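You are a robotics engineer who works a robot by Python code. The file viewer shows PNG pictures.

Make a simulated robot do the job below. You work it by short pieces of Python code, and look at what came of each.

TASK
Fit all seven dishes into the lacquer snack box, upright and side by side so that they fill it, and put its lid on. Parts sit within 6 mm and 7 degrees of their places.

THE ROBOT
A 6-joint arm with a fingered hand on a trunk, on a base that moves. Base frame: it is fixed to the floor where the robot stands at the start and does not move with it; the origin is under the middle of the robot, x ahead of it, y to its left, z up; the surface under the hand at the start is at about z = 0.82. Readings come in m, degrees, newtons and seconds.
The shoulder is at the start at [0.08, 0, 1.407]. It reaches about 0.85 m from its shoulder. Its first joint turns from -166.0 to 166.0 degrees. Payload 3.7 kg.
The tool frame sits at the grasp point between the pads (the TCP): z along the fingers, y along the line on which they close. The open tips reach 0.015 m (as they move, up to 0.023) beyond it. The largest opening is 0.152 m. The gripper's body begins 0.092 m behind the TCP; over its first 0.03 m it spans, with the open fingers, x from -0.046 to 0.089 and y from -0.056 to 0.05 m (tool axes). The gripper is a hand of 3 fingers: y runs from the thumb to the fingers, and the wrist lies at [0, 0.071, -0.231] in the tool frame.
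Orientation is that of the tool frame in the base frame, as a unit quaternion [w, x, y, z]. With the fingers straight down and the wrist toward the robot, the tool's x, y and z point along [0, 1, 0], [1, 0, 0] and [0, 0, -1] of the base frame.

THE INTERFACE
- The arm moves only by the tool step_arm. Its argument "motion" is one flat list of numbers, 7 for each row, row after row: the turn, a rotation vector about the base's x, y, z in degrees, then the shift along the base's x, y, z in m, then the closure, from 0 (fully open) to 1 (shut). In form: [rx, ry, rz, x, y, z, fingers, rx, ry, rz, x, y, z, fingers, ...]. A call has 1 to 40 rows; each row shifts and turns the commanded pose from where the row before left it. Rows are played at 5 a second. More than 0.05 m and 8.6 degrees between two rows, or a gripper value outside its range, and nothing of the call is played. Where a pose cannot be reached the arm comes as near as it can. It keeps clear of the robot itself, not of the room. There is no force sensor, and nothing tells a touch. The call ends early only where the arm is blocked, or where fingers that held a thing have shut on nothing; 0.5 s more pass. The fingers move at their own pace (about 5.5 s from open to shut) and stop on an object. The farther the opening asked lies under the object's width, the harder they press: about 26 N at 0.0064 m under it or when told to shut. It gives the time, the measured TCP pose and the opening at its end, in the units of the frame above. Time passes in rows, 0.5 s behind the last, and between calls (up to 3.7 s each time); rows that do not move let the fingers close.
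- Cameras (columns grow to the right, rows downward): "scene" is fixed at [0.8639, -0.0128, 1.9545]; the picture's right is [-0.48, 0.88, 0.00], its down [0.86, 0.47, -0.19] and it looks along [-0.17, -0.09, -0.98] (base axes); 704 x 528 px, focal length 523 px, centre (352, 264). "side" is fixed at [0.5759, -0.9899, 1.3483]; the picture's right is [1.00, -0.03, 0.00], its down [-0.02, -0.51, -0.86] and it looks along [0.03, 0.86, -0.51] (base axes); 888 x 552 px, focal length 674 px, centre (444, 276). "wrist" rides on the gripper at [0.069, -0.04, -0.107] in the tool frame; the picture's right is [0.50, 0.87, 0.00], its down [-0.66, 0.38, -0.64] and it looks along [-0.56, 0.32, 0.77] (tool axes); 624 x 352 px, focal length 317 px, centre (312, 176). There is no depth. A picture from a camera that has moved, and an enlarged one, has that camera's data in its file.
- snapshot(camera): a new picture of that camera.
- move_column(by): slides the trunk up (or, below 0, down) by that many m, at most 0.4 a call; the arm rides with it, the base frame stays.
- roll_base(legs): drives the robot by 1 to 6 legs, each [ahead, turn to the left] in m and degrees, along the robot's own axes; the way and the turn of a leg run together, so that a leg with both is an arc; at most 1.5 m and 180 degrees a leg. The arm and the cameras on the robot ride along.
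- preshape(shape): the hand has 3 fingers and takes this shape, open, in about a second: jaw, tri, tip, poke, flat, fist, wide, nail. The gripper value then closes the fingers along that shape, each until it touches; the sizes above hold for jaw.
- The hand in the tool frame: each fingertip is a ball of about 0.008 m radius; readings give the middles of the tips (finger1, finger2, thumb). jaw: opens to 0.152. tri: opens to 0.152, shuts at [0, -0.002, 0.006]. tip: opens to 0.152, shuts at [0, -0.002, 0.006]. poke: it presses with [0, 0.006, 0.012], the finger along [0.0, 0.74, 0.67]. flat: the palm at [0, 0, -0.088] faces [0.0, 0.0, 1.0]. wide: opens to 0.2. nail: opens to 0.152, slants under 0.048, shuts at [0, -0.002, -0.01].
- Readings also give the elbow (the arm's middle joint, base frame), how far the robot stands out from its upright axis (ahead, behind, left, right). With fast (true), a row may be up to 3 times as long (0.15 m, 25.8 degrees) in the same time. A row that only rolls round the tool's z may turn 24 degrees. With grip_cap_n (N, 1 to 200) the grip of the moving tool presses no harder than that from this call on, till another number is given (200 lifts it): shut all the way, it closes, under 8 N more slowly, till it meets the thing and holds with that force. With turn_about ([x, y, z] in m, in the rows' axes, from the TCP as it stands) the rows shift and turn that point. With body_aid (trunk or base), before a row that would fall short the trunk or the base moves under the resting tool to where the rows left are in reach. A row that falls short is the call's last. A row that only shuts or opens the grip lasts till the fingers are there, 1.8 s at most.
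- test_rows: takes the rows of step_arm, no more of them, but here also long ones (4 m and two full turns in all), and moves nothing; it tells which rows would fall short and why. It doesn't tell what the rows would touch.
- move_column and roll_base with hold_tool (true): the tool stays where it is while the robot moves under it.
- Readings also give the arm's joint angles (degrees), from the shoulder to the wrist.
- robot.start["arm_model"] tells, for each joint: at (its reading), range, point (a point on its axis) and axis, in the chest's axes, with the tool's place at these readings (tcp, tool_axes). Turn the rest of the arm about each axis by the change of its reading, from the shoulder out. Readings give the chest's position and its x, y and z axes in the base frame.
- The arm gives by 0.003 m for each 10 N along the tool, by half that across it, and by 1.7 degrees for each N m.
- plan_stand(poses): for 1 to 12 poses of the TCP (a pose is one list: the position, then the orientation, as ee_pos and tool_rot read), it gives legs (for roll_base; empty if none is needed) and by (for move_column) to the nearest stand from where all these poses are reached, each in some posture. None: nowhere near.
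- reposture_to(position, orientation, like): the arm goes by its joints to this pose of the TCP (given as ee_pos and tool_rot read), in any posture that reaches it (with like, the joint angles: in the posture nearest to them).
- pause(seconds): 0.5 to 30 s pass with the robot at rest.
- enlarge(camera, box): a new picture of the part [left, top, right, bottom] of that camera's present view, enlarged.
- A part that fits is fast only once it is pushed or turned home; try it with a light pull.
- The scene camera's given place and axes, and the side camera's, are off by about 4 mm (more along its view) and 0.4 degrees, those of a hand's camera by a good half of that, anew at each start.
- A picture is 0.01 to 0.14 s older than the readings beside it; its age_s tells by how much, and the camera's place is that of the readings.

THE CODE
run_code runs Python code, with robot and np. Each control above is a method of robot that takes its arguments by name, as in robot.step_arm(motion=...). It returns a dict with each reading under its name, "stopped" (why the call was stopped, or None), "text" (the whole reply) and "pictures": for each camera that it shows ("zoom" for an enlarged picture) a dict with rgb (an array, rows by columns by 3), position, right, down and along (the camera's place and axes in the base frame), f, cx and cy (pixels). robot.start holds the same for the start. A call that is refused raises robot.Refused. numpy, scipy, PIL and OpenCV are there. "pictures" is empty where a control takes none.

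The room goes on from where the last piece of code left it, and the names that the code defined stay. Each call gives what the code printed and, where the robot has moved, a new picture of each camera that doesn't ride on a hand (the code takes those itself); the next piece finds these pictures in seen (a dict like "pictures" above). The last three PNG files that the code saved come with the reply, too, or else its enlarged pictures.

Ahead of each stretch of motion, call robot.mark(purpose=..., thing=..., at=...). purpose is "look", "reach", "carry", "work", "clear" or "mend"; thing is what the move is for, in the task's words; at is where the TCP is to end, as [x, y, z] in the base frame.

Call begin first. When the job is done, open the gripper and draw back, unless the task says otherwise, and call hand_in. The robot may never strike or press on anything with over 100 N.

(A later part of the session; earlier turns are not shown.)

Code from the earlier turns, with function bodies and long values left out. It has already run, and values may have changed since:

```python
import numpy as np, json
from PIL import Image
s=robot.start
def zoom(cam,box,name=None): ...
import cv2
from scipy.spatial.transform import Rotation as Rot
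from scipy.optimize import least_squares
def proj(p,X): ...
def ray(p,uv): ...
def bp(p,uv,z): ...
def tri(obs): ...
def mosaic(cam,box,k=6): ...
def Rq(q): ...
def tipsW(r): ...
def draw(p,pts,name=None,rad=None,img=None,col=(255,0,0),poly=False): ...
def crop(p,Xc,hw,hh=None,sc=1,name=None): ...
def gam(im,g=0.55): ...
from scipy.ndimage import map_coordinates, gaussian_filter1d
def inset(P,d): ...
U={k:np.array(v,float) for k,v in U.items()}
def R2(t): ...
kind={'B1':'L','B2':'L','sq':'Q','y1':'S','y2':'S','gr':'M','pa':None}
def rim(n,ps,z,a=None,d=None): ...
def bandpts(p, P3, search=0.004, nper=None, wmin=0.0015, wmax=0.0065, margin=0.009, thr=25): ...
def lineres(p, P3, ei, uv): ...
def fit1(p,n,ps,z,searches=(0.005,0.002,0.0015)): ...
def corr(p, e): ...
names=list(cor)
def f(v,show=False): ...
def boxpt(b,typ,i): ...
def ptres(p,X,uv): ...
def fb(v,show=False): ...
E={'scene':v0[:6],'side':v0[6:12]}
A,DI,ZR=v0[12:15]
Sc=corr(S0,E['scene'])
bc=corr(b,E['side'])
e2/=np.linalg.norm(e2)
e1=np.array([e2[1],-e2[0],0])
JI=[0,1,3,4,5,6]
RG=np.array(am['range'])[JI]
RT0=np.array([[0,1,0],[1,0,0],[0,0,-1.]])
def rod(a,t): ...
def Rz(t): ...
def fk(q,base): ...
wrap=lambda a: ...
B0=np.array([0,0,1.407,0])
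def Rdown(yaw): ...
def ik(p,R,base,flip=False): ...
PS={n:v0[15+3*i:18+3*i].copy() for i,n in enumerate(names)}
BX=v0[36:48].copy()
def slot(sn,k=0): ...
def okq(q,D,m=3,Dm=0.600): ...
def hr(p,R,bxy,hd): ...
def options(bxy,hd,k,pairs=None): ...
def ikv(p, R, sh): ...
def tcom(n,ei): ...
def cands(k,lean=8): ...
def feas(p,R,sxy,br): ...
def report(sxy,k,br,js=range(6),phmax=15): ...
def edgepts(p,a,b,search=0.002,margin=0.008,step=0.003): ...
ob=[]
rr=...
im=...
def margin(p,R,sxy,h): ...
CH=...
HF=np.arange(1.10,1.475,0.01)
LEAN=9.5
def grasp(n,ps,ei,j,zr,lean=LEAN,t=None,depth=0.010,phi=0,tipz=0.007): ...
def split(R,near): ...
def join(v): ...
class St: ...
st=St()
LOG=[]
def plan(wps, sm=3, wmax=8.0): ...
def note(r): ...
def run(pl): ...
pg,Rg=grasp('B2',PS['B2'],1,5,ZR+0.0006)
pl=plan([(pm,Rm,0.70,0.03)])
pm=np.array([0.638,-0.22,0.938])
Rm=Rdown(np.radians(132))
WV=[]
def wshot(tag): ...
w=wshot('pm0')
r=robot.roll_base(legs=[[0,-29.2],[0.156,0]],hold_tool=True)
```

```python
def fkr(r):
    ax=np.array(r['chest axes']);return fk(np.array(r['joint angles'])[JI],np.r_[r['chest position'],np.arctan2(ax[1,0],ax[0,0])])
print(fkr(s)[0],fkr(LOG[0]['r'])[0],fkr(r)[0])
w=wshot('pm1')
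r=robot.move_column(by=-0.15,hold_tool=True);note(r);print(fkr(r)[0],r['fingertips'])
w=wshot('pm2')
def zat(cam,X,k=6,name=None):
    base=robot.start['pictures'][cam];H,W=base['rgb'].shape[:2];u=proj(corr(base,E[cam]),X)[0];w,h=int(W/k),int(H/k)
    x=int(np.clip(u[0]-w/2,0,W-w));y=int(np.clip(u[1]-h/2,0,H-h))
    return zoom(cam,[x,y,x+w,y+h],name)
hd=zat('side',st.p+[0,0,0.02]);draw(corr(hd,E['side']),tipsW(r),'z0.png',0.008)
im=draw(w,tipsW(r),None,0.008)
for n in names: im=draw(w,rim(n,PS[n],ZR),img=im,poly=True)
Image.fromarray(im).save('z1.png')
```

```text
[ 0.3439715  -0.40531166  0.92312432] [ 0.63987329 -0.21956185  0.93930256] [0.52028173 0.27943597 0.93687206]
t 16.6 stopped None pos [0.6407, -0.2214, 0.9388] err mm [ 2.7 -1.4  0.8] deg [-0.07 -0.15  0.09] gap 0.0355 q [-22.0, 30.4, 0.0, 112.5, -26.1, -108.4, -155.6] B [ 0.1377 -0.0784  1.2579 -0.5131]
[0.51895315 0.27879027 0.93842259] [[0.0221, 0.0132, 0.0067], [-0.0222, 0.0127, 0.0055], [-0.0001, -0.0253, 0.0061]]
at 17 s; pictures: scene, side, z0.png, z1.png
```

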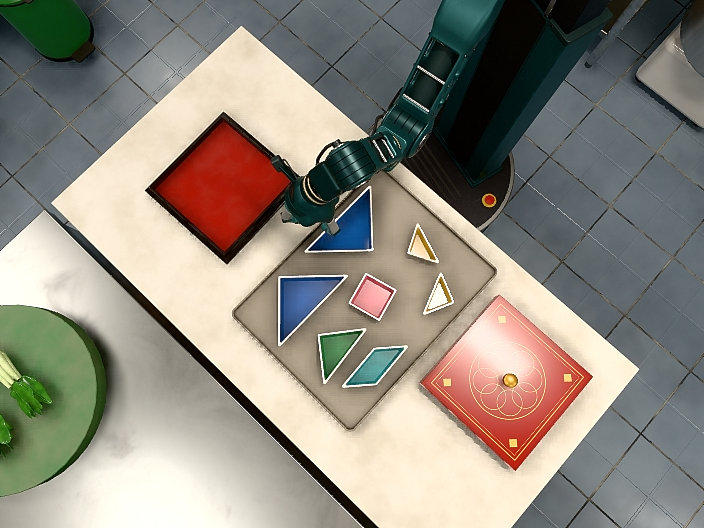

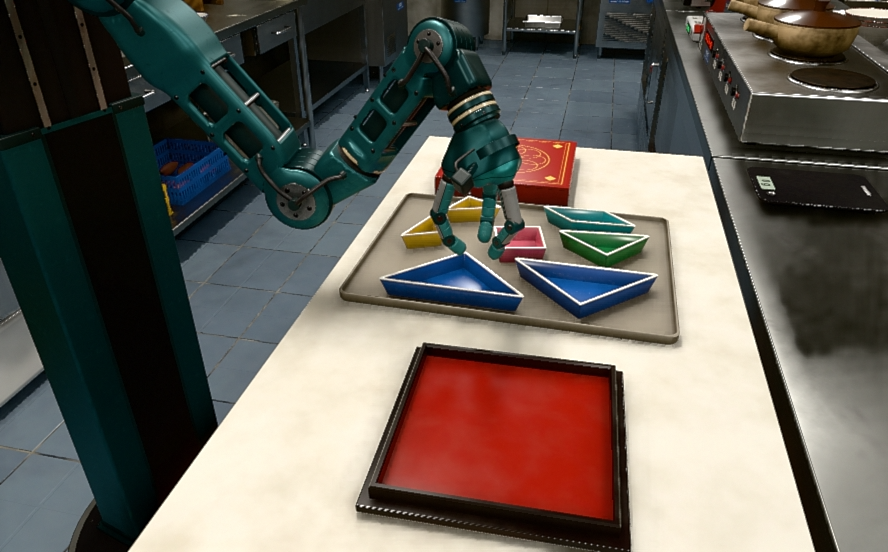

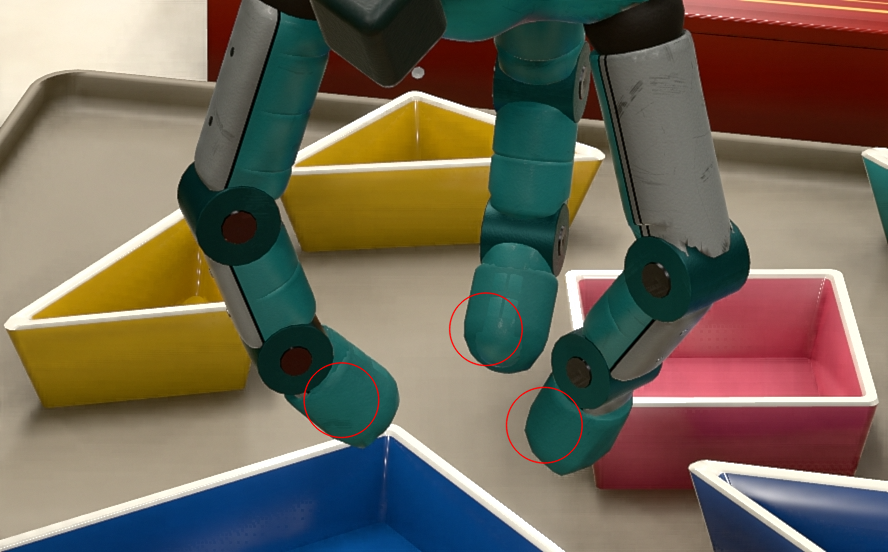

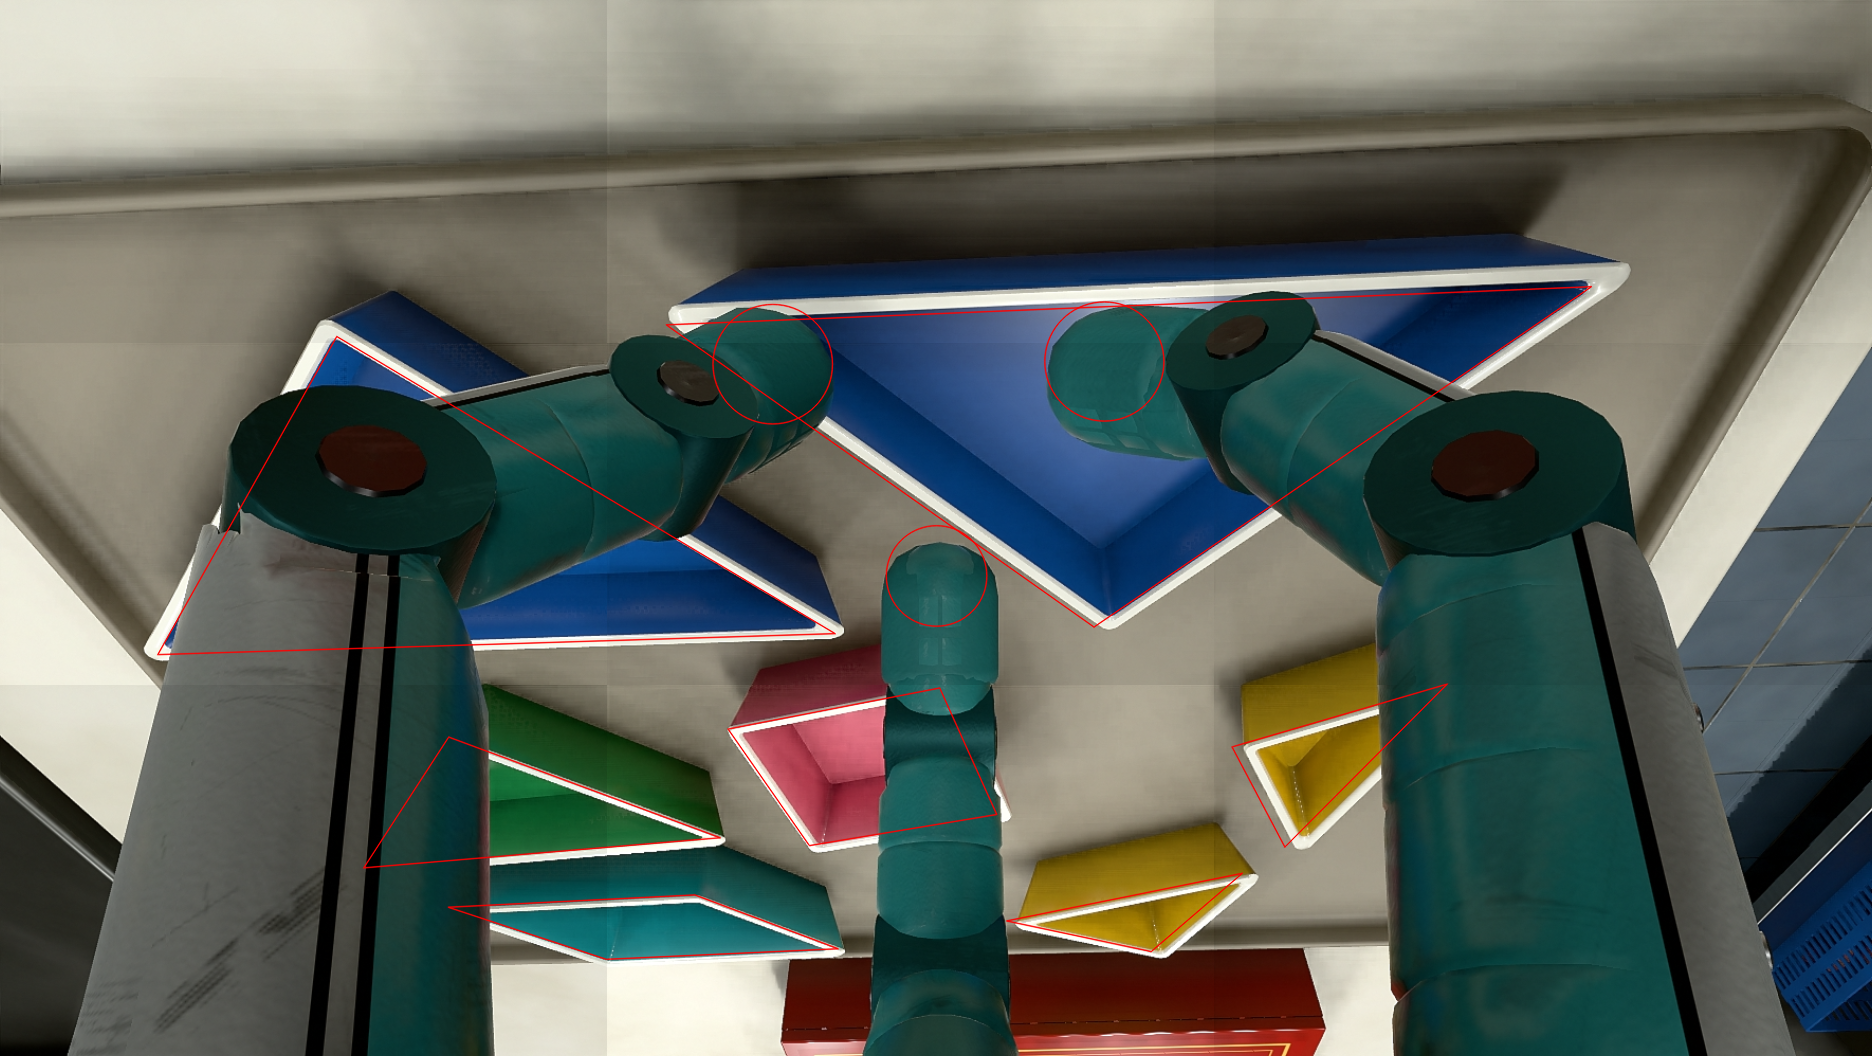

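```python
def fkr(r):
    ax=np.array(r['chest axes']);return fk(np.array(r['joint angles'])[JI],np.r_[r['chest position'],np.arctan2(ax[0,1],ax[0,0])])
for l in LOG: print(fkr(l['r'])[0].round(4),l['r']['ee_pos'])
def axes(p): return np.stack([p['right'],p['down'],p['along']],1)
for w in WV: print((w['eR'].T@(w['position']-w['ep'])).round(4),(w['eR'].T@axes(w)).T.round(3).tolist())
MP=np.mean([w['eR'].T@(w['position']-w['ep']) for w in WV],0);MR=Rot.from_matrix([w['eR'].T@axes(w) for w in WV]).mean().as_matrix()
def pnp(w,polys,e=None,searches=(0.007,0.003,0.0015)):
    e=np.zeros(6) if e is None else e
    for se in searches:
        c=corr(w,e);ob=[]
        for n,P in polys.items():
            o=bandpts(c,P,se,thr=45)
            if len(o)>2: ob.append((n,np.array([x[0] for x in o]),np.array([x[1] for x in o])))
        rr=least_squares(lambda e:np.concatenate([lineres(corr(w,e),polys[n],ei,uv)*1e3 for n,ei,uv in ob]+[e/np.array([.02]*3+[.02]*3)]),e,loss='cauchy',f_scale=se*200,x_scale=.001);e=rr.x
    c=corr(w,e);ob2=[]
    for n,ei,uv in ob:
        m=abs(lineres(c,polys[n],ei,uv))<0.0006
        if m.sum()>2: ob2.append((n,ei[m],uv[m]))
    print(w['tag'],'shift mm',((c['position']-w['position'])*1e3).round(1),'turn',np.degrees(axes(w)@e[3:]).round(2),'n',sum(len(o[1]) for o in ob2),'/',len(rr.fun),'med',np.median(abs(rr.fun)).round(3))
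    w['ob']=ob2;w['e']=e;return c
for w in WV: pnp(w,{n:rim(n,PS[n],ZR) for n in names})
```

```text
[ 0.6399 -0.2196  0.9393] [0.6396, -0.2192, 0.9369]
[ 0.6416 -0.2204  0.9369] [0.6414, -0.2215, 0.9364]
[ 0.6403 -0.2209  0.9384] [0.6407, -0.2214, 0.9388]
[ 0.0689 -0.0392 -0.1064] [[0.499, 0.867, -0.002], [-0.663, 0.38, -0.645], [-0.558, 0.324, 0.764]]
[ 0.0676 -0.0393 -0.1063] [[0.5, 0.866, -0.001], [-0.663, 0.382, -0.644], [-0.557, 0.323, 0.765]]
[ 0.0672 -0.0388 -0.1053] [[0.498, 0.867, -0.0], [-0.663, 0.381, -0.644], [-0.558, 0.321, 0.765]]
pm0 shift mm [ 3.8  5.  -4.4] turn [-0.04 -0.03 -0.21] n 477 / 488 med 0.081
pm1 shift mm [ 4.2  4.6 -4.6] turn [ 0.06  0.   -0.23] n 449 / 469 med 0.077
pm2 shift mm [ 4.4  4.3 -5.5] turn [ 0.13  0.02 -0.13] n 450 / 470 med 0.075
at 17 s; pictures: none, as the robot has not moved
```

```python
MP=np.array([0.0688,-0.0397,-0.1068])
def toolmap(c):
    R=axes(c)@MR.T;return c['position']-R@MP,R
for w in WV: p_,R_=toolmap(corr(w,w['e']));print(p_.round(4),np.degrees(split(R_,2)).round(2))
wc=corr(WV[-1],WV[-1]['e']);hdc=corr(hd,E['side'])
for nm,az,u1,u2 in [('f1 d',30,(295,359),(1236,335)),('f1 m',30,(239,226),(1485,463)),('th d',-90,(578,372),(688,380)),('th m',-90,(655,279),(371,458))]:
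    X,rr=tri([(hdc,np.array(u1)+.5),(wc,np.array(u2)+.5)]);x=R_.T@(X-p_);print(nm,(Rz(np.radians(-az))@x).round(4),np.round(rr,4))
```

```text
[ 0.6433 -0.2139  0.9321] [  0.02  -0.23 131.87]
[ 0.6464 -0.2157  0.9313] [ -0.02  -0.15 131.92]
[ 0.646  -0.2153  0.9319] [  0.    -0.16 131.92]
f1 d [ 0.043  -0.0077 -0.013 ] [0.0001 0.0001]
f1 m [ 0.0552 -0.0083 -0.046 ] [0. 0.]
th d [ 0.0358  0.0084 -0.0173] [0.0001 0.0001]
th m [ 0.056   0.0092 -0.0466] [0. 0.]
at 17 s; pictures: none, as the robot has not moved
```

```python
from scipy.spatial import cKDTree
def spheres(p,R,r):
    out=[]
    for az,sl in ((30,44),(150,44),(-90,27)):
        u=np.array([np.cos(np.radians(az)),np.sin(np.radians(az)),0]);z=np.array([0,0,1.])
        a=u*r+z*0.006;b=a+0.0257*(u*np.sin(np.radians(sl))-z*np.cos(np.radians(sl)));c=u*(0.055-(0.0255-r)*0.45)-z*0.046
        out.append([np.r_[p+R@(a+(b-a)*t),min(0.0082+0.005*t,0.0098)] for t in np.linspace(0,1,7)]+[np.r_[p+R@(b+(c-b)*t),0.0098] for t in np.linspace(0.2,1,5)])
    return np.array(out)
def polypts(P,step=0.001): return np.vstack([np.linspace(P[i],P[(i+1)%len(P)],int(np.linalg.norm(P[i]-P[(i+1)%len(P)])/step)+2) for i in range(len(P))])
def dishpts(n,ps,zt): return np.vstack([polypts(rim(n,ps,zt-0.001-d,A,DI+d*0.167)) for d in np.arange(0,0.027,0.002)])
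def clear(p,R,r,pts,pad=0.0019):
    S=spheres(p,R,r);T=cKDTree(pts);return ((T.query(S[...,:3])[0]-S[...,3]-pad).min(1)*1e3).round(1)
boxwall=lambda:np.vstack([polypts(np.array([boxpt(BX,t,i) for i in range(4)])) for t in ('ti','to','ci','co')])
ZT=ZR+0.0006;ZB=BX[10]+0.028
cl=lambda r:1-2*(r-0.008)/0.152
pg,Rg=grasp('B2',PS['B2'],1,5,ZT,tipz=0.006)
for rr in (0.0131,0.021,0.024): print(rr,'own',clear(pg,Rg,rr,dishpts('B2',PS['B2'],ZT)),'B1',clear(pg,Rg,rr,dishpts('B1',PS['B1'],ZT)),'lowest',(spheres(pg,Rg,rr)[:,0,2]-0.008).round(4))
st.p=np.array([0.6407,-0.221,0.938]);OFF=p_-st.p;print(OFF)
robot.mark(purpose='reach',thing='large blue dish',at=(pg-OFF).tolist())
r=run(plan([(pg-OFF-Rg[:,2]*0.065,Rg,cl(0.0225),0.035),(pg-OFF-Rg[:,2]*0.035,Rg,None,0.02)]))
def locate(tag,polys,show=True):
    w=wshot(tag);w['position']=st.p+OFF+w['eR']@MP;w['right'],w['down'],w['along']=(w['eR']@MR).T
    c=pnp(w,polys,searches=(0.004,0.002,0.0012));p_,R_=toolmap(c);w['pm'],w['Rm']=p_,R_
    print('map-cmd mm',((p_-st.p)*1e3).round(1),'map-read',((p_-w['ep'])*1e3).round(1),'rot-cmd',np.degrees(Rot.from_matrix(R_@st.R.T).as_rotvec()).round(2),'tips',w['tips'].tolist())
    if show:
        im=draw(c,p_+w['tips']@R_.T,None,0.008)
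        for P in polys.values():
            if ((P-c['position'])@c['along']).min()>0.02: im=draw(c,P,img=im,poly=True)
        Image.fromarray(im).resize((1248,704),Image.LANCZOS).save('z0.png')
    return c,p_,R_
tray={n:rim(n,PS[n],ZR) for n in names}
c,p_,R_=locate('preB2',tray)
hd=zat('side',p_);draw(corr(hd,E['side']),p_+np.array(r['fingertips'])@R_.T,'z1.png',0.008)
```

```text
0.0131 own [-0.4 -0.  -0. ] B1 [11.4 55.4 56.3] lowest [0.8292 0.8325 0.8325]
0.021 own [7.5 3.9 3.9] B1 [ 5.  59.2 61.9] lowest [0.8279 0.8331 0.8331]
0.024 own [10.5  5.4  5.4] B1 [ 2.7 60.7 64.1] lowest [0.8274 0.8334 0.8334]
[ 0.00533045  0.00572151 -0.00609361]
rows 8 q min [ -21.84   30.6    90.92  -25.08 -107.26 -157.18    0.4 ] max [ -21.291   33.613  111.567   -9.906  -79.509 -155.234    0.476]
t 18.5 stopped None pos [0.749, -0.197, 0.8861] err mm [ 0.2 -0.2  0.2] deg [-0.12  0.04 -0.05] gap 0.0293 q [-21.6, 32.9, 0.0, 91.0, -10.1, -79.6, -156.8] B [ 0.1375 -0.0784  1.2579 -0.5131]
preB2 shift mm [ 0.3 -0.5 -0.3] turn [ 0.04 -0.12 -0.1 ] n 287 / 321 med 0.075
map-cmd mm [ 6.   5.3 -6.3] map-read [ 5.8  5.5 -6.5] rot-cmd [-0.08 -0.08 -0.15] tips [[0.0194, 0.0108, 0.0056], [-0.0187, 0.0106, 0.0053], [0.0001, -0.0227, 0.0051]]
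at 19 s; pictures: scene, side, z0.png, z1.png
```

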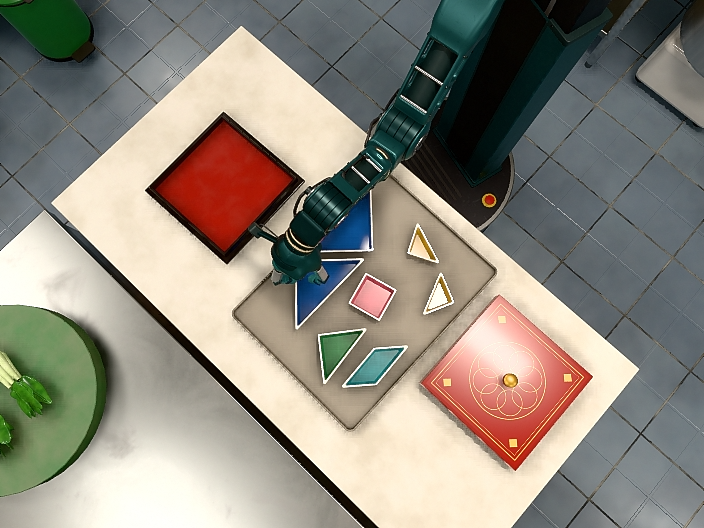

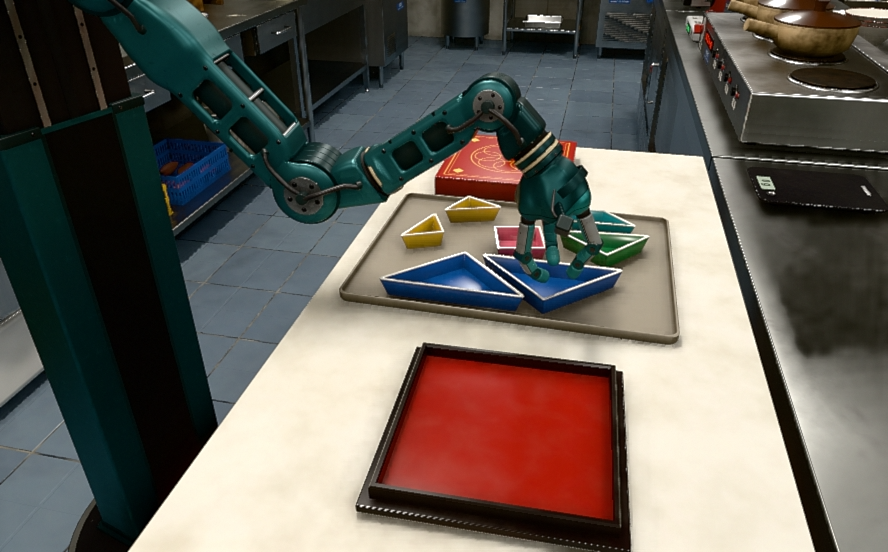

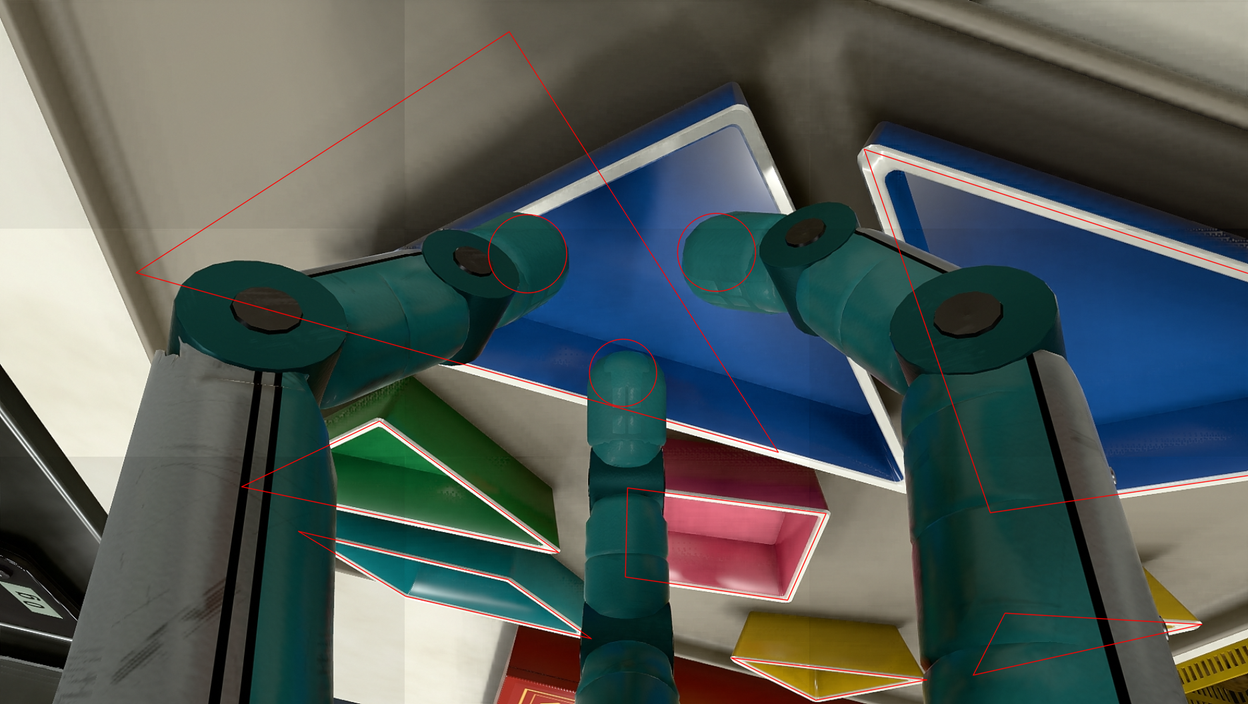

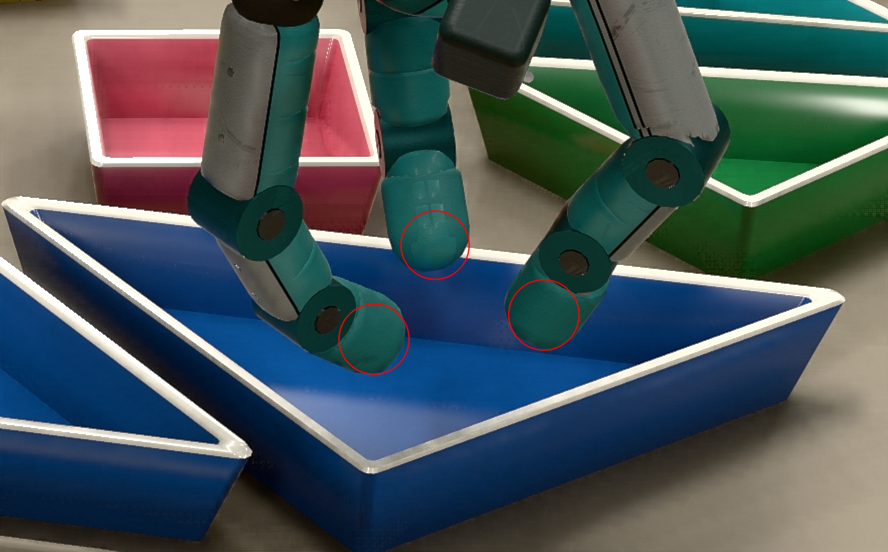

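```python
def views(pts,pad=14):
    out=[]
    for cam in ('scene','side'):
        base=robot.start['pictures'][cam];H,W=base['rgb'].shape[:2];u=proj(corr(base,E[cam]),pts)
        bx=[int(max(1,u[:,0].min()-pad)),int(max(1,u[:,1].min()-pad)),int(min(W,u[:,0].max()+pad)),int(min(H,u[:,1].max()+pad))]
        out.append(corr(mosaic(cam,bx),E[cam]))
    return out
def rim6(n,x):
    # x: px,py,theta,z,tilt x,tilt y (about the rim's middle)
    P=rim(n,x[:3],x[3]);c=P.mean(0);return (P-c)@Rot.from_rotvec([x[4],x[5],0]).as_matrix().T+c
def fitd(cams,n,x0,free=3,searches=(0.004,0.002,0.0012),quiet=False):
    x=np.array(x0,float)
    for se in searches:
        ob=[]
        for c in cams:
            o=bandpts(c,rim6(n,x),se,thr=35)
            if len(o)>2: ob.append((c,np.array([a[0] for a in o]),np.array([a[1] for a in o])))
        if not ob: print(n,'not seen');return x
        g=lambda v:np.concatenate([lineres(c,rim6(n,np.r_[v,x[free:]]),ei,uv)*1e3 for c,ei,uv in ob]+[(v-x[:free])/np.array([.03,.03,.5,.03,.5,.5])[:free]])
        rr=least_squares(g,x[:free],loss='cauchy',f_scale=se*200,x_scale=np.array([1,1,20,1,20,20])[:free]*1e-3);x[:free]=rr.x
    good=np.concatenate([ei[abs(lineres(c,rim6(n,x),ei,uv))<0.0005] for c,ei,uv in ob])
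    if not quiet: print(n,x[[0,1,3]].round(4),'deg',np.degrees(x[[2,4,5]]).round(2),'moved mm',((x-x0)[[0,1,3]]*1e3).round(1),np.degrees(x[2]-x0[2]).round(2),'inliers/edge',np.bincount(good,minlength=len(U[kind[n]])),'of',len(rr.fun)-free)
    return x
def showv(cams,polys,names_=('z1.png','z2.png'),wd=1100):
    for c,nm in zip(cams,names_):
        im=c['rgb']
        for P in polys: im=draw(c,P,img=im,poly=True,col=(255,0,255))
        I=Image.fromarray(im);I.thumbnail((wd,wd),Image.LANCZOS);I.save(nm)
boxP=lambda t='ti':np.array([boxpt(BX,t,i) for i in range(4)])
V=views(np.vstack(list(tray.values())+[boxP('co')]))
apex=bp(corr(hd,E['side']),[(370,466)],ZR)[0];PS['B2'][:2]+=(apex-tray['B2'][2])[:2];print(apex-tray['B2'][2])
for n in names: PS[n]=fitd(V,n,np.r_[PS[n],ZR,0,0])[:3]
tray={n:rim(n,PS[n],ZR) for n in names}
showv(V,list(tray.values())+[boxP()],wd=1400)
```

```text
[-0.04726658  0.01512895  0.        ]
B1 [ 0.6073 -0.1905  0.8481] deg [-15.31   0.     0.  ] moved mm [-0. -0.  0.] 0.02 inliers/edge [60 76 86] of 226
B2 [ 0.7622 -0.1194  0.8481] deg [164.9   0.    0. ] moved mm [-0.5 -1.1  0. ] 0.2 inliers/edge [105  70  73] of 249
sq [ 0.7252 -0.0015  0.8481] deg [178.59   0.     0.  ] moved mm [0. 0. 0.] -0.03 inliers/edge [29 38 24 36] of 134
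y1 [0.5617 0.0121 0.8481] deg [-125.26    0.      0.  ] moved mm [-0. -0.  0.] -0.01 inliers/edge [54 34 34] of 122
y2 [0.6577 0.0654 0.8481] deg [4.67 0.   0.  ] moved mm [-0.  0.  0.] 0.0 inliers/edge [54 31 34] of 122
gr [ 0.8617 -0.029   0.8481] deg [170.7   0.    0. ] moved mm [0. 0. 0.] 0.01 inliers/edge [72 42 56] of 170
pa [ 0.8711 -0.0002  0.8481] deg [-12.31   0.     0.  ] moved mm [0. 0. 0.] -0.0 inliers/edge [48 35 29 18] of 131
at 19 s; pictures: z1.png, z2.png
```

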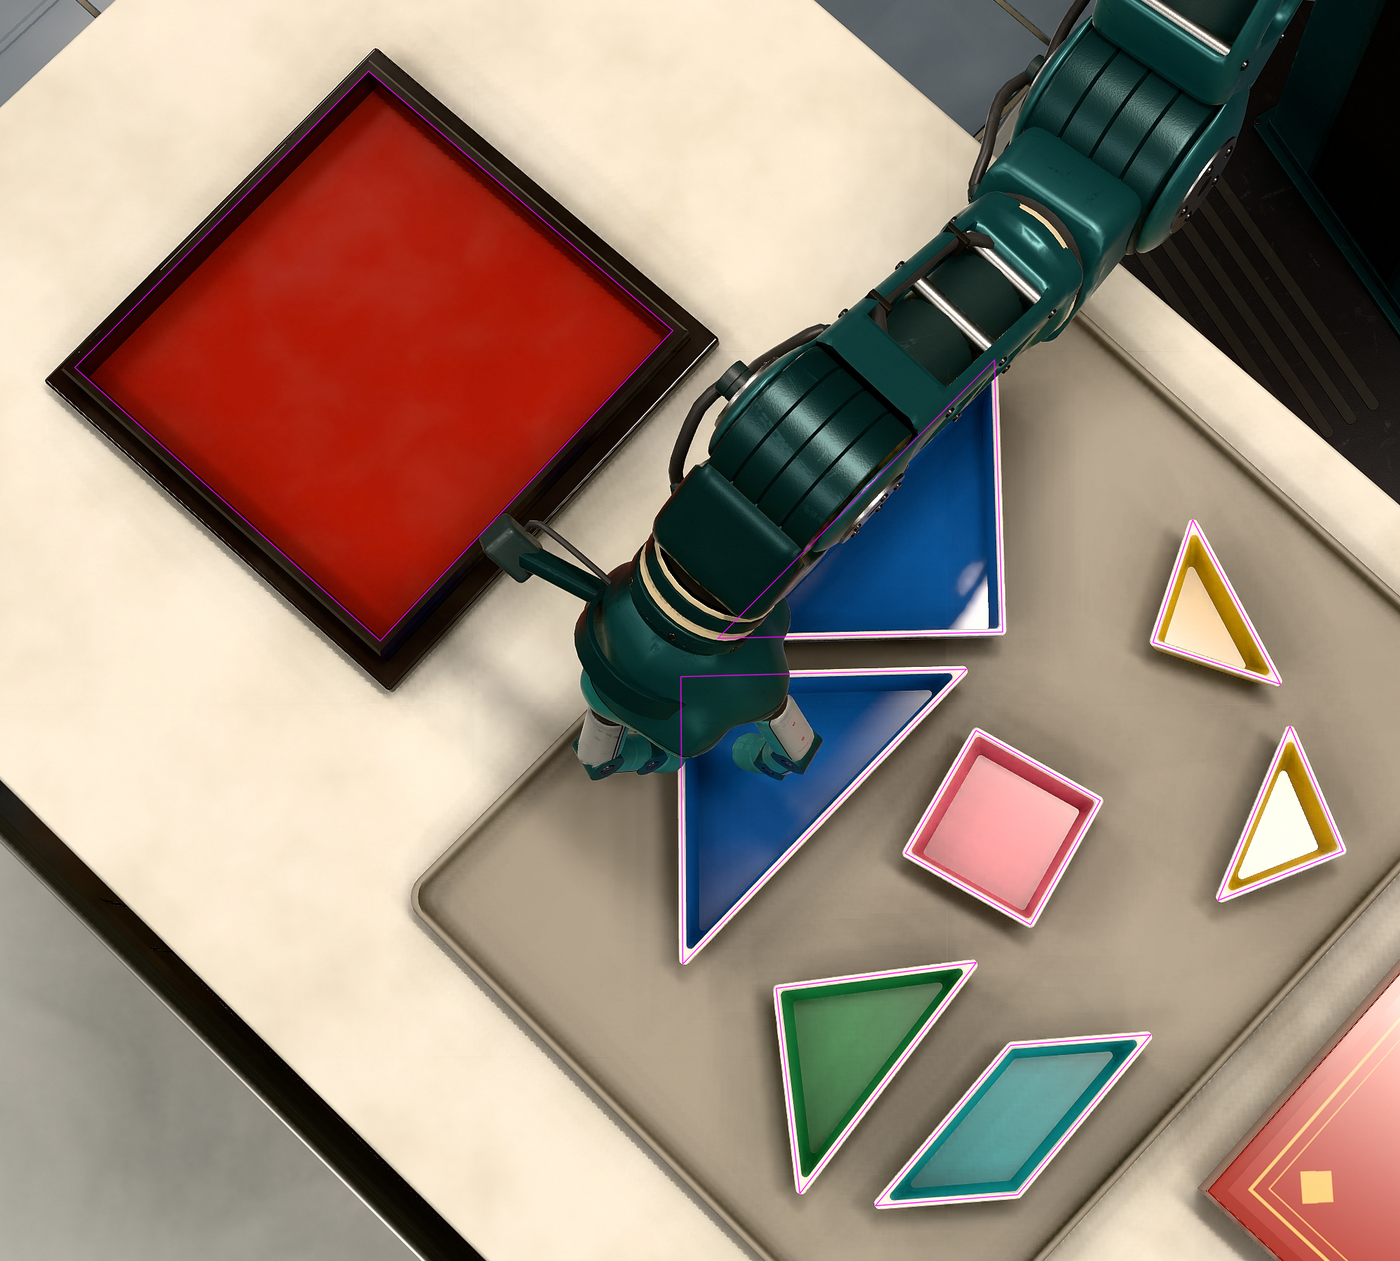

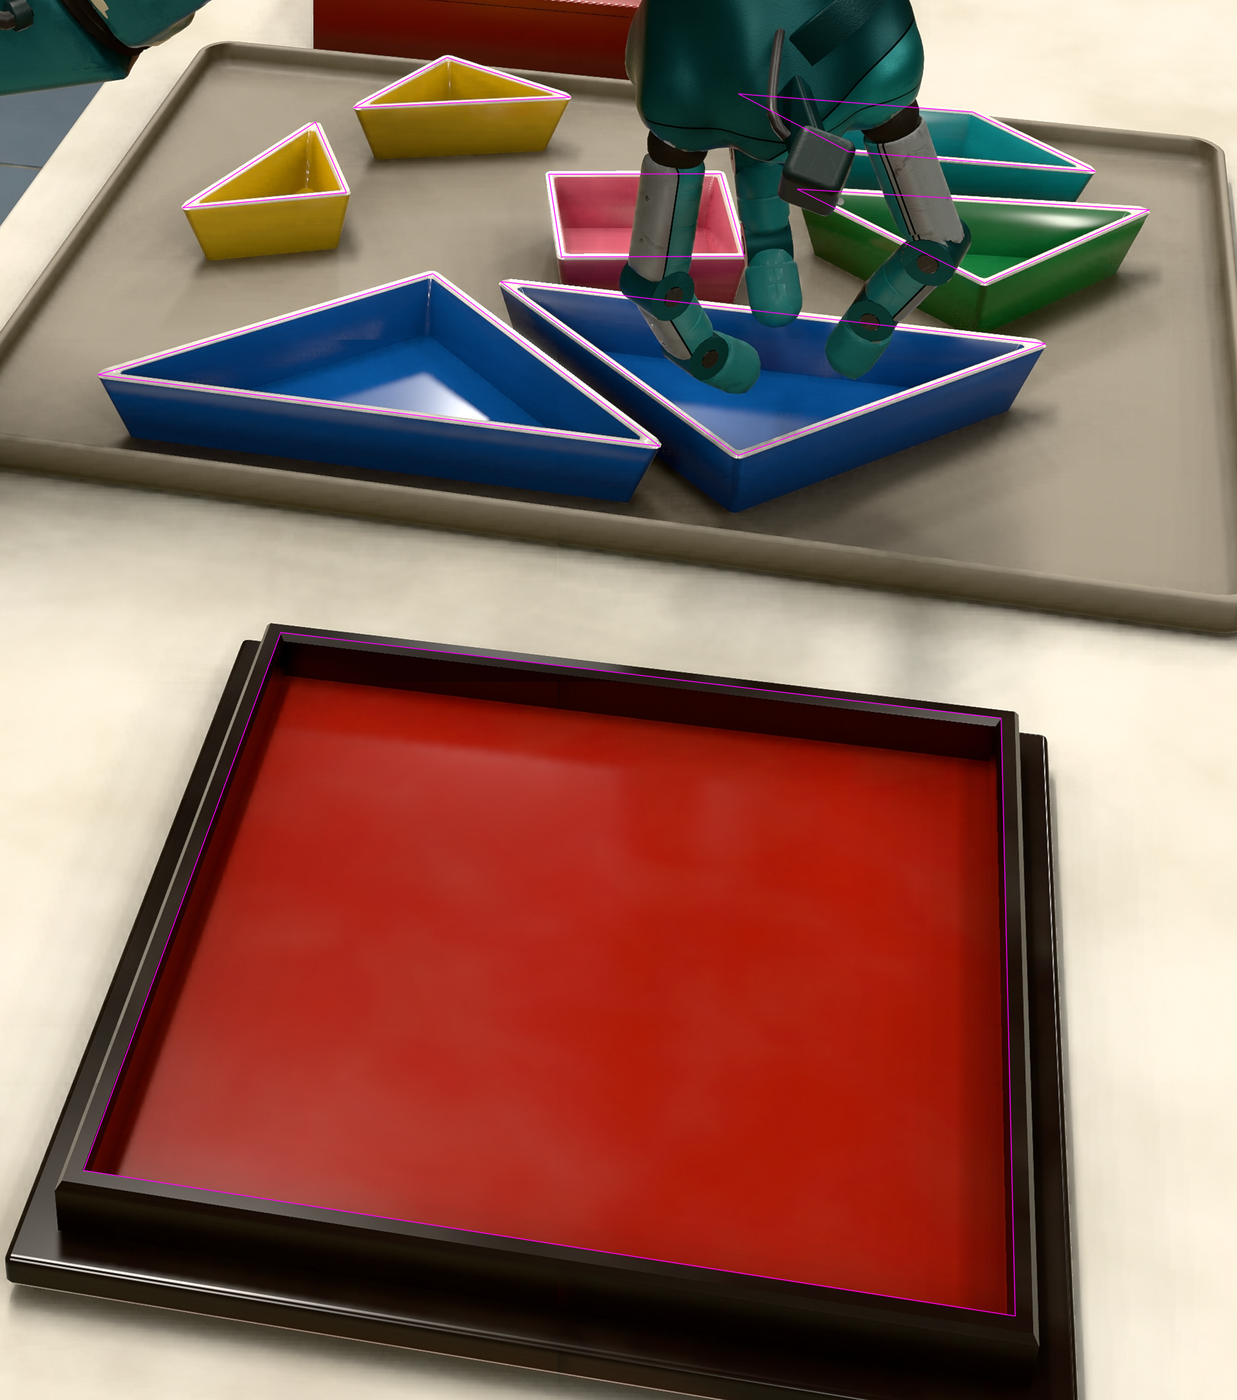

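```python
OFF=np.array([0.0056,0.0055,-0.0062])
pg,Rg=grasp('B1',PS['B1'],2,0,ZT,tipz=0.0055)
def others(n,where,zt): return np.vstack([dishpts(m,PS[m],zt) for m in where if m!=n])
for rr in (0.0131,0.0225): print(rr,'own',clear(pg,Rg,rr,dishpts('B1',PS['B1'],ZT)),'oth',clear(pg,Rg,rr,others('B1',tray,ZT)))
robot.mark(purpose='reach',thing='large blue dish',at=(pg-OFF).tolist())
no=Rg[:,1]*0.0015
r=run(plan([((st.p+pg-OFF)/2+[0,0,0.035],join((split(st.R,2)+split(Rg,2))/2),None,0.035),(pg+no-OFF-Rg[:,2]*0.033,Rg,None,0.03)]))
c,p_,R_=locate('preB1',tray)
```

```text
0.0131 own [-0.4 -0.4 -0.1] oth [70.4 46.9 60.3]
0.0225 own [4.3 4.3 9.3] oth [69.5 42.7 60.2]
rows 9 q min [ -46.79   15.28   92.48  -52.29 -110.12 -155.8     0.37] max [ -22.085   32.316  119.642  -11.289  -80.775 -132.535    0.471]
t 20.7 stopped None pos [0.5792, -0.1119, 0.8813] err mm [-0.1 -0.6 -0.9] deg [-0.3  -0.19 -0.14] gap 0.0295 q [-47.1, 15.0, 0.0, 119.8, -52.7, -110.0, -132.4] B [ 0.1377 -0.0784  1.2579 -0.5131]
preB1 shift mm [-1.1 -0.5 -0.4] turn [-0.03 -0.06 -0.1 ] n 278 / 289 med 0.06
map-cmd mm [ 4.7  4.9 -6.6] map-read [ 4.8  5.5 -5.6] rot-cmd [-0.33 -0.25 -0.23] tips [[0.0194, 0.0108, 0.0056], [-0.0187, 0.0106, 0.0053], [0.0001, -0.0227, 0.0051]]
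at 21 s; pictures: scene, side, z0.png
```

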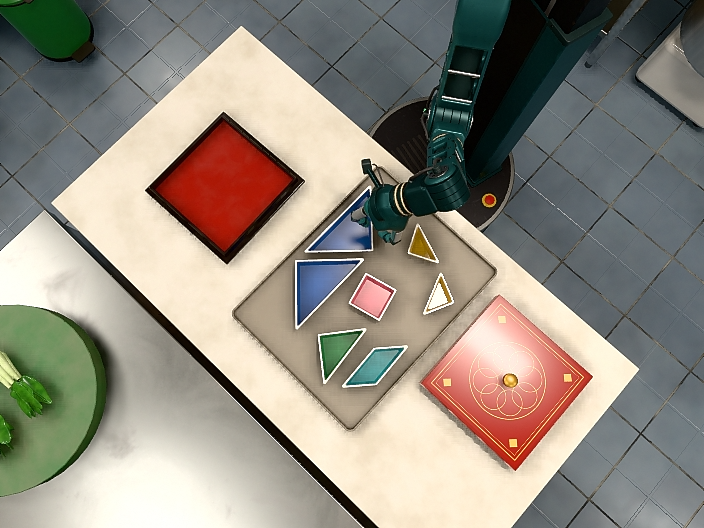

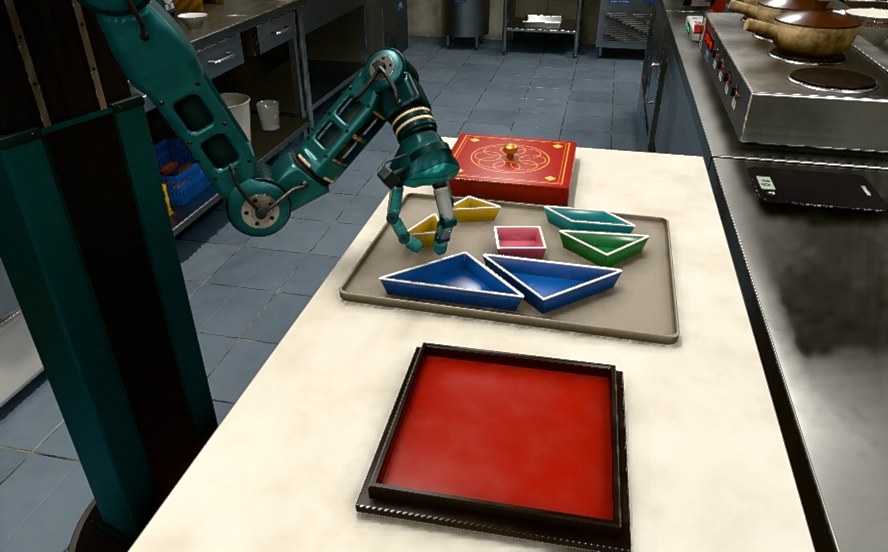

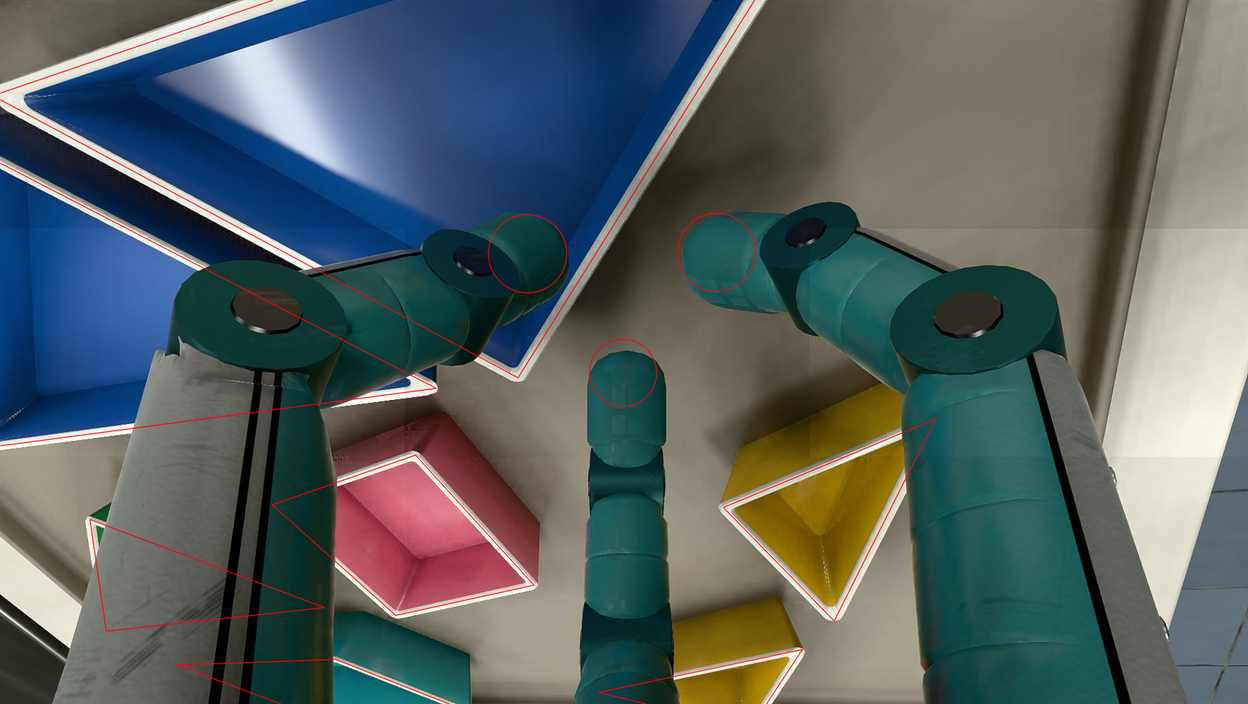

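```python
def withgrip(pl,c,n=1):
    for _ in range(n):
        pl['rows']=np.vstack([pl['rows'],np.r_[np.zeros(6),c]]);pl['X']=np.vstack([pl['X'],np.r_[pl['X'][-1,:6],c]])
    return pl
OFF=np.array([0.0049,0.0051,-0.0065])
r=run(withgrip(plan([(pg-OFF,Rg,None,0.012)],sm=2),1.0))
c,p_,R_=locate('gB1',{n:P for n,P in tray.items() if n!='B1'})
V=views(tray['B1']);x=fitd(V+[c],'B1',np.r_[PS['B1'],ZR,0,0],6)
hd=zat('side',p_);draw(corr(hd,E['side']),p_+np.array(r['fingertips'])@R_.T,'z1.png',0.008)
```

```text
rows 6 q min [ -46.71   12.52  115.5   -52.08 -109.72 -132.09    0.37] max [ -45.679   14.998  119.353  -50.004 -105.131 -127.445    0.387]
t 23.7 stopped None pos [0.5852, -0.1179, 0.8486] err mm [ 1.8 -0.9 -1.6] deg [-0.23 -0.03  0.08] gap 0.0054 q [-45.9, 12.5, 0.0, 115.2, -50.2, -104.9, -127.3] B [ 0.1378 -0.0785  1.2579 -0.5131]
gB1 shift mm [ 0.9 -0.8 -1.2] turn [-0.05 -0.16 -0.14] n 119 / 127 med 0.032
map-cmd mm [ 6.2  4.1 -7.6] map-read [ 4.5  5.  -6. ] rot-cmd [-0.28 -0.18 -0.07] tips [[0.0052, 0.0032, 0.0036], [-0.0043, 0.0032, 0.0056], [0.0004, -0.0125, 0.0058]]
B1 [ 0.6075 -0.1914  0.8482] deg [-15.34   0.15  -0.04] moved mm [ 0.2 -1.   0.1] -0.02 inliers/edge [137 107  53] of 321
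at 24 s; pictures: scene, side, z0.png, z1.png
```

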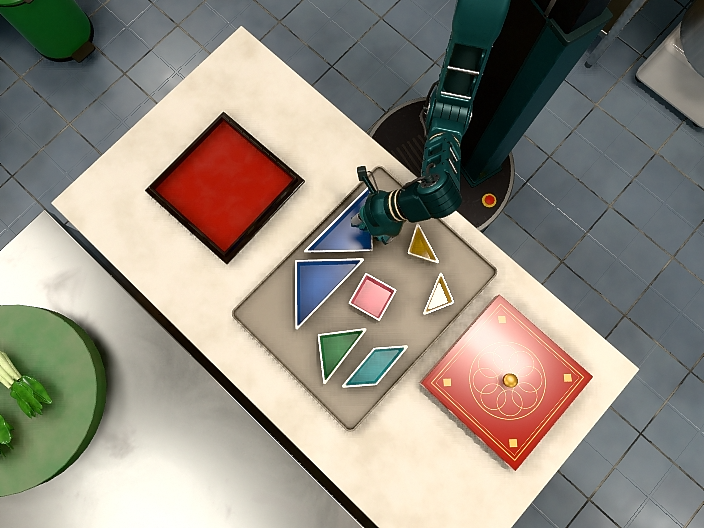

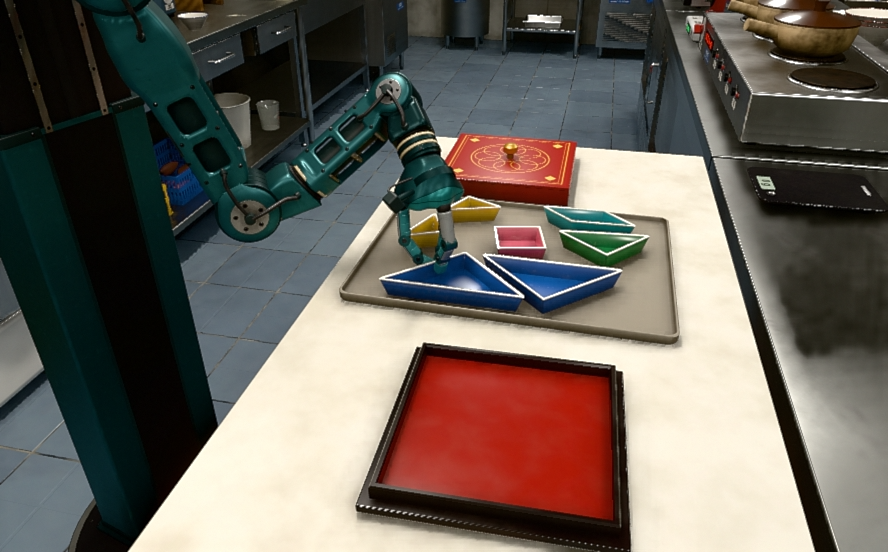

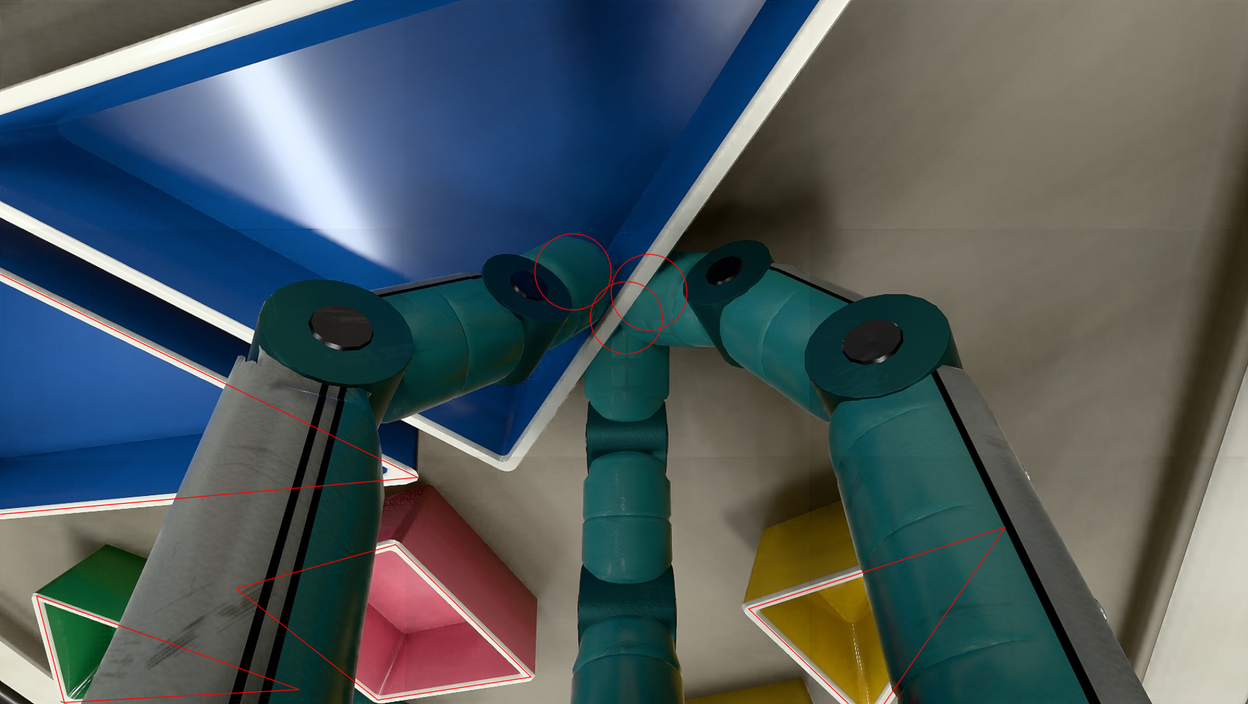

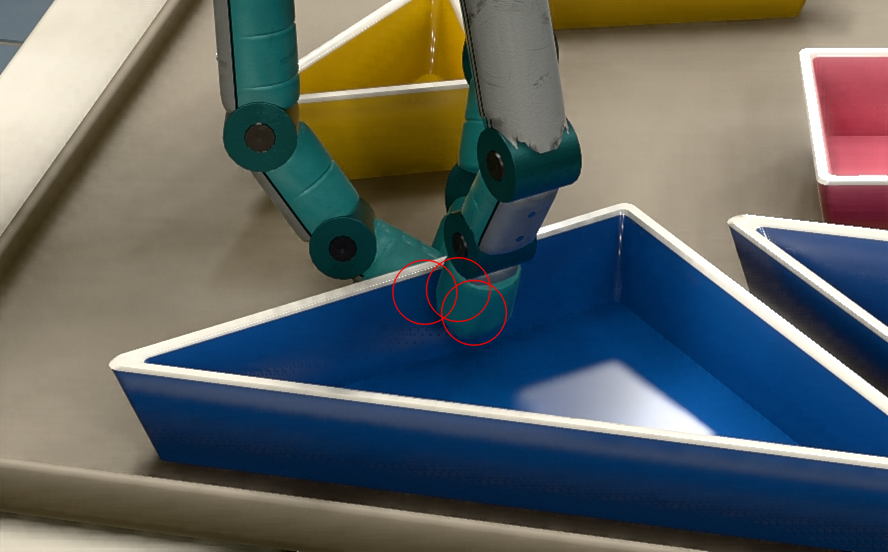

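```python
pp,Rp=grasp('B1',slot('La'),2,0,ZB,tipz=0.0055)
robot.mark(purpose='carry',thing='large blue dish',at=(pp-OFF).tolist())
del tray['B1'];xg=x.copy()
r=run(plan([(st.p+[0,0,0.01],st.R,None,0.006),(st.p+[0,0,0.055],st.R,None,0.015)],sm=2))
c,p_,R_=locate('lB1',tray)
V=views(rim6('B1',xg+[0,0,0,0.055,0,0]),pad=25);x=fitd(V+[c],'B1',xg+[0,0,0,0.055,0,0],6,searches=(0.008,0.004,0.002,0.0012))
showv(V,[rim6('B1',x)],wd=800)
```

```text
rows 7 q min [ -45.7    12.63  115.69  -53.09 -112.34 -136.98    0.36] max [ -45.7     18.123  121.444  -50.077 -105.338 -127.674    0.386]
t 25.5 stopped None pos [0.5846, -0.117, 0.9041] err mm [ 1.2 -0.  -1.1] deg [-0.01  0.03  0.08] gap 0.0053 q [-45.6, 18.0, 0.0, 121.4, -53.0, -112.1, -137.0] B [ 0.138  -0.0784  1.2579 -0.5131]
lB1 shift mm [ 0.3 -0.8 -0.8] turn [-0.07 -0.08 -0.21] n 247 / 254 med 0.054
map-cmd mm [ 5.6  3.9 -7.3] map-read [ 4.4  4.  -6.1] rot-cmd [-0.08 -0.05 -0.13] tips [[0.0052, 0.0032, 0.0036], [-0.0043, 0.0032, 0.0056], [0.0004, -0.0125, 0.0058]]
B1 [ 0.6081 -0.1925  0.9003] deg [-14.79   3.64   1.24] moved mm [ 0.6 -1.1 -2.9] 0.54 inliers/edge [146 104  72] of 329
at 25 s; pictures: scene, side, z0.png, z1.png, z2.png
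```

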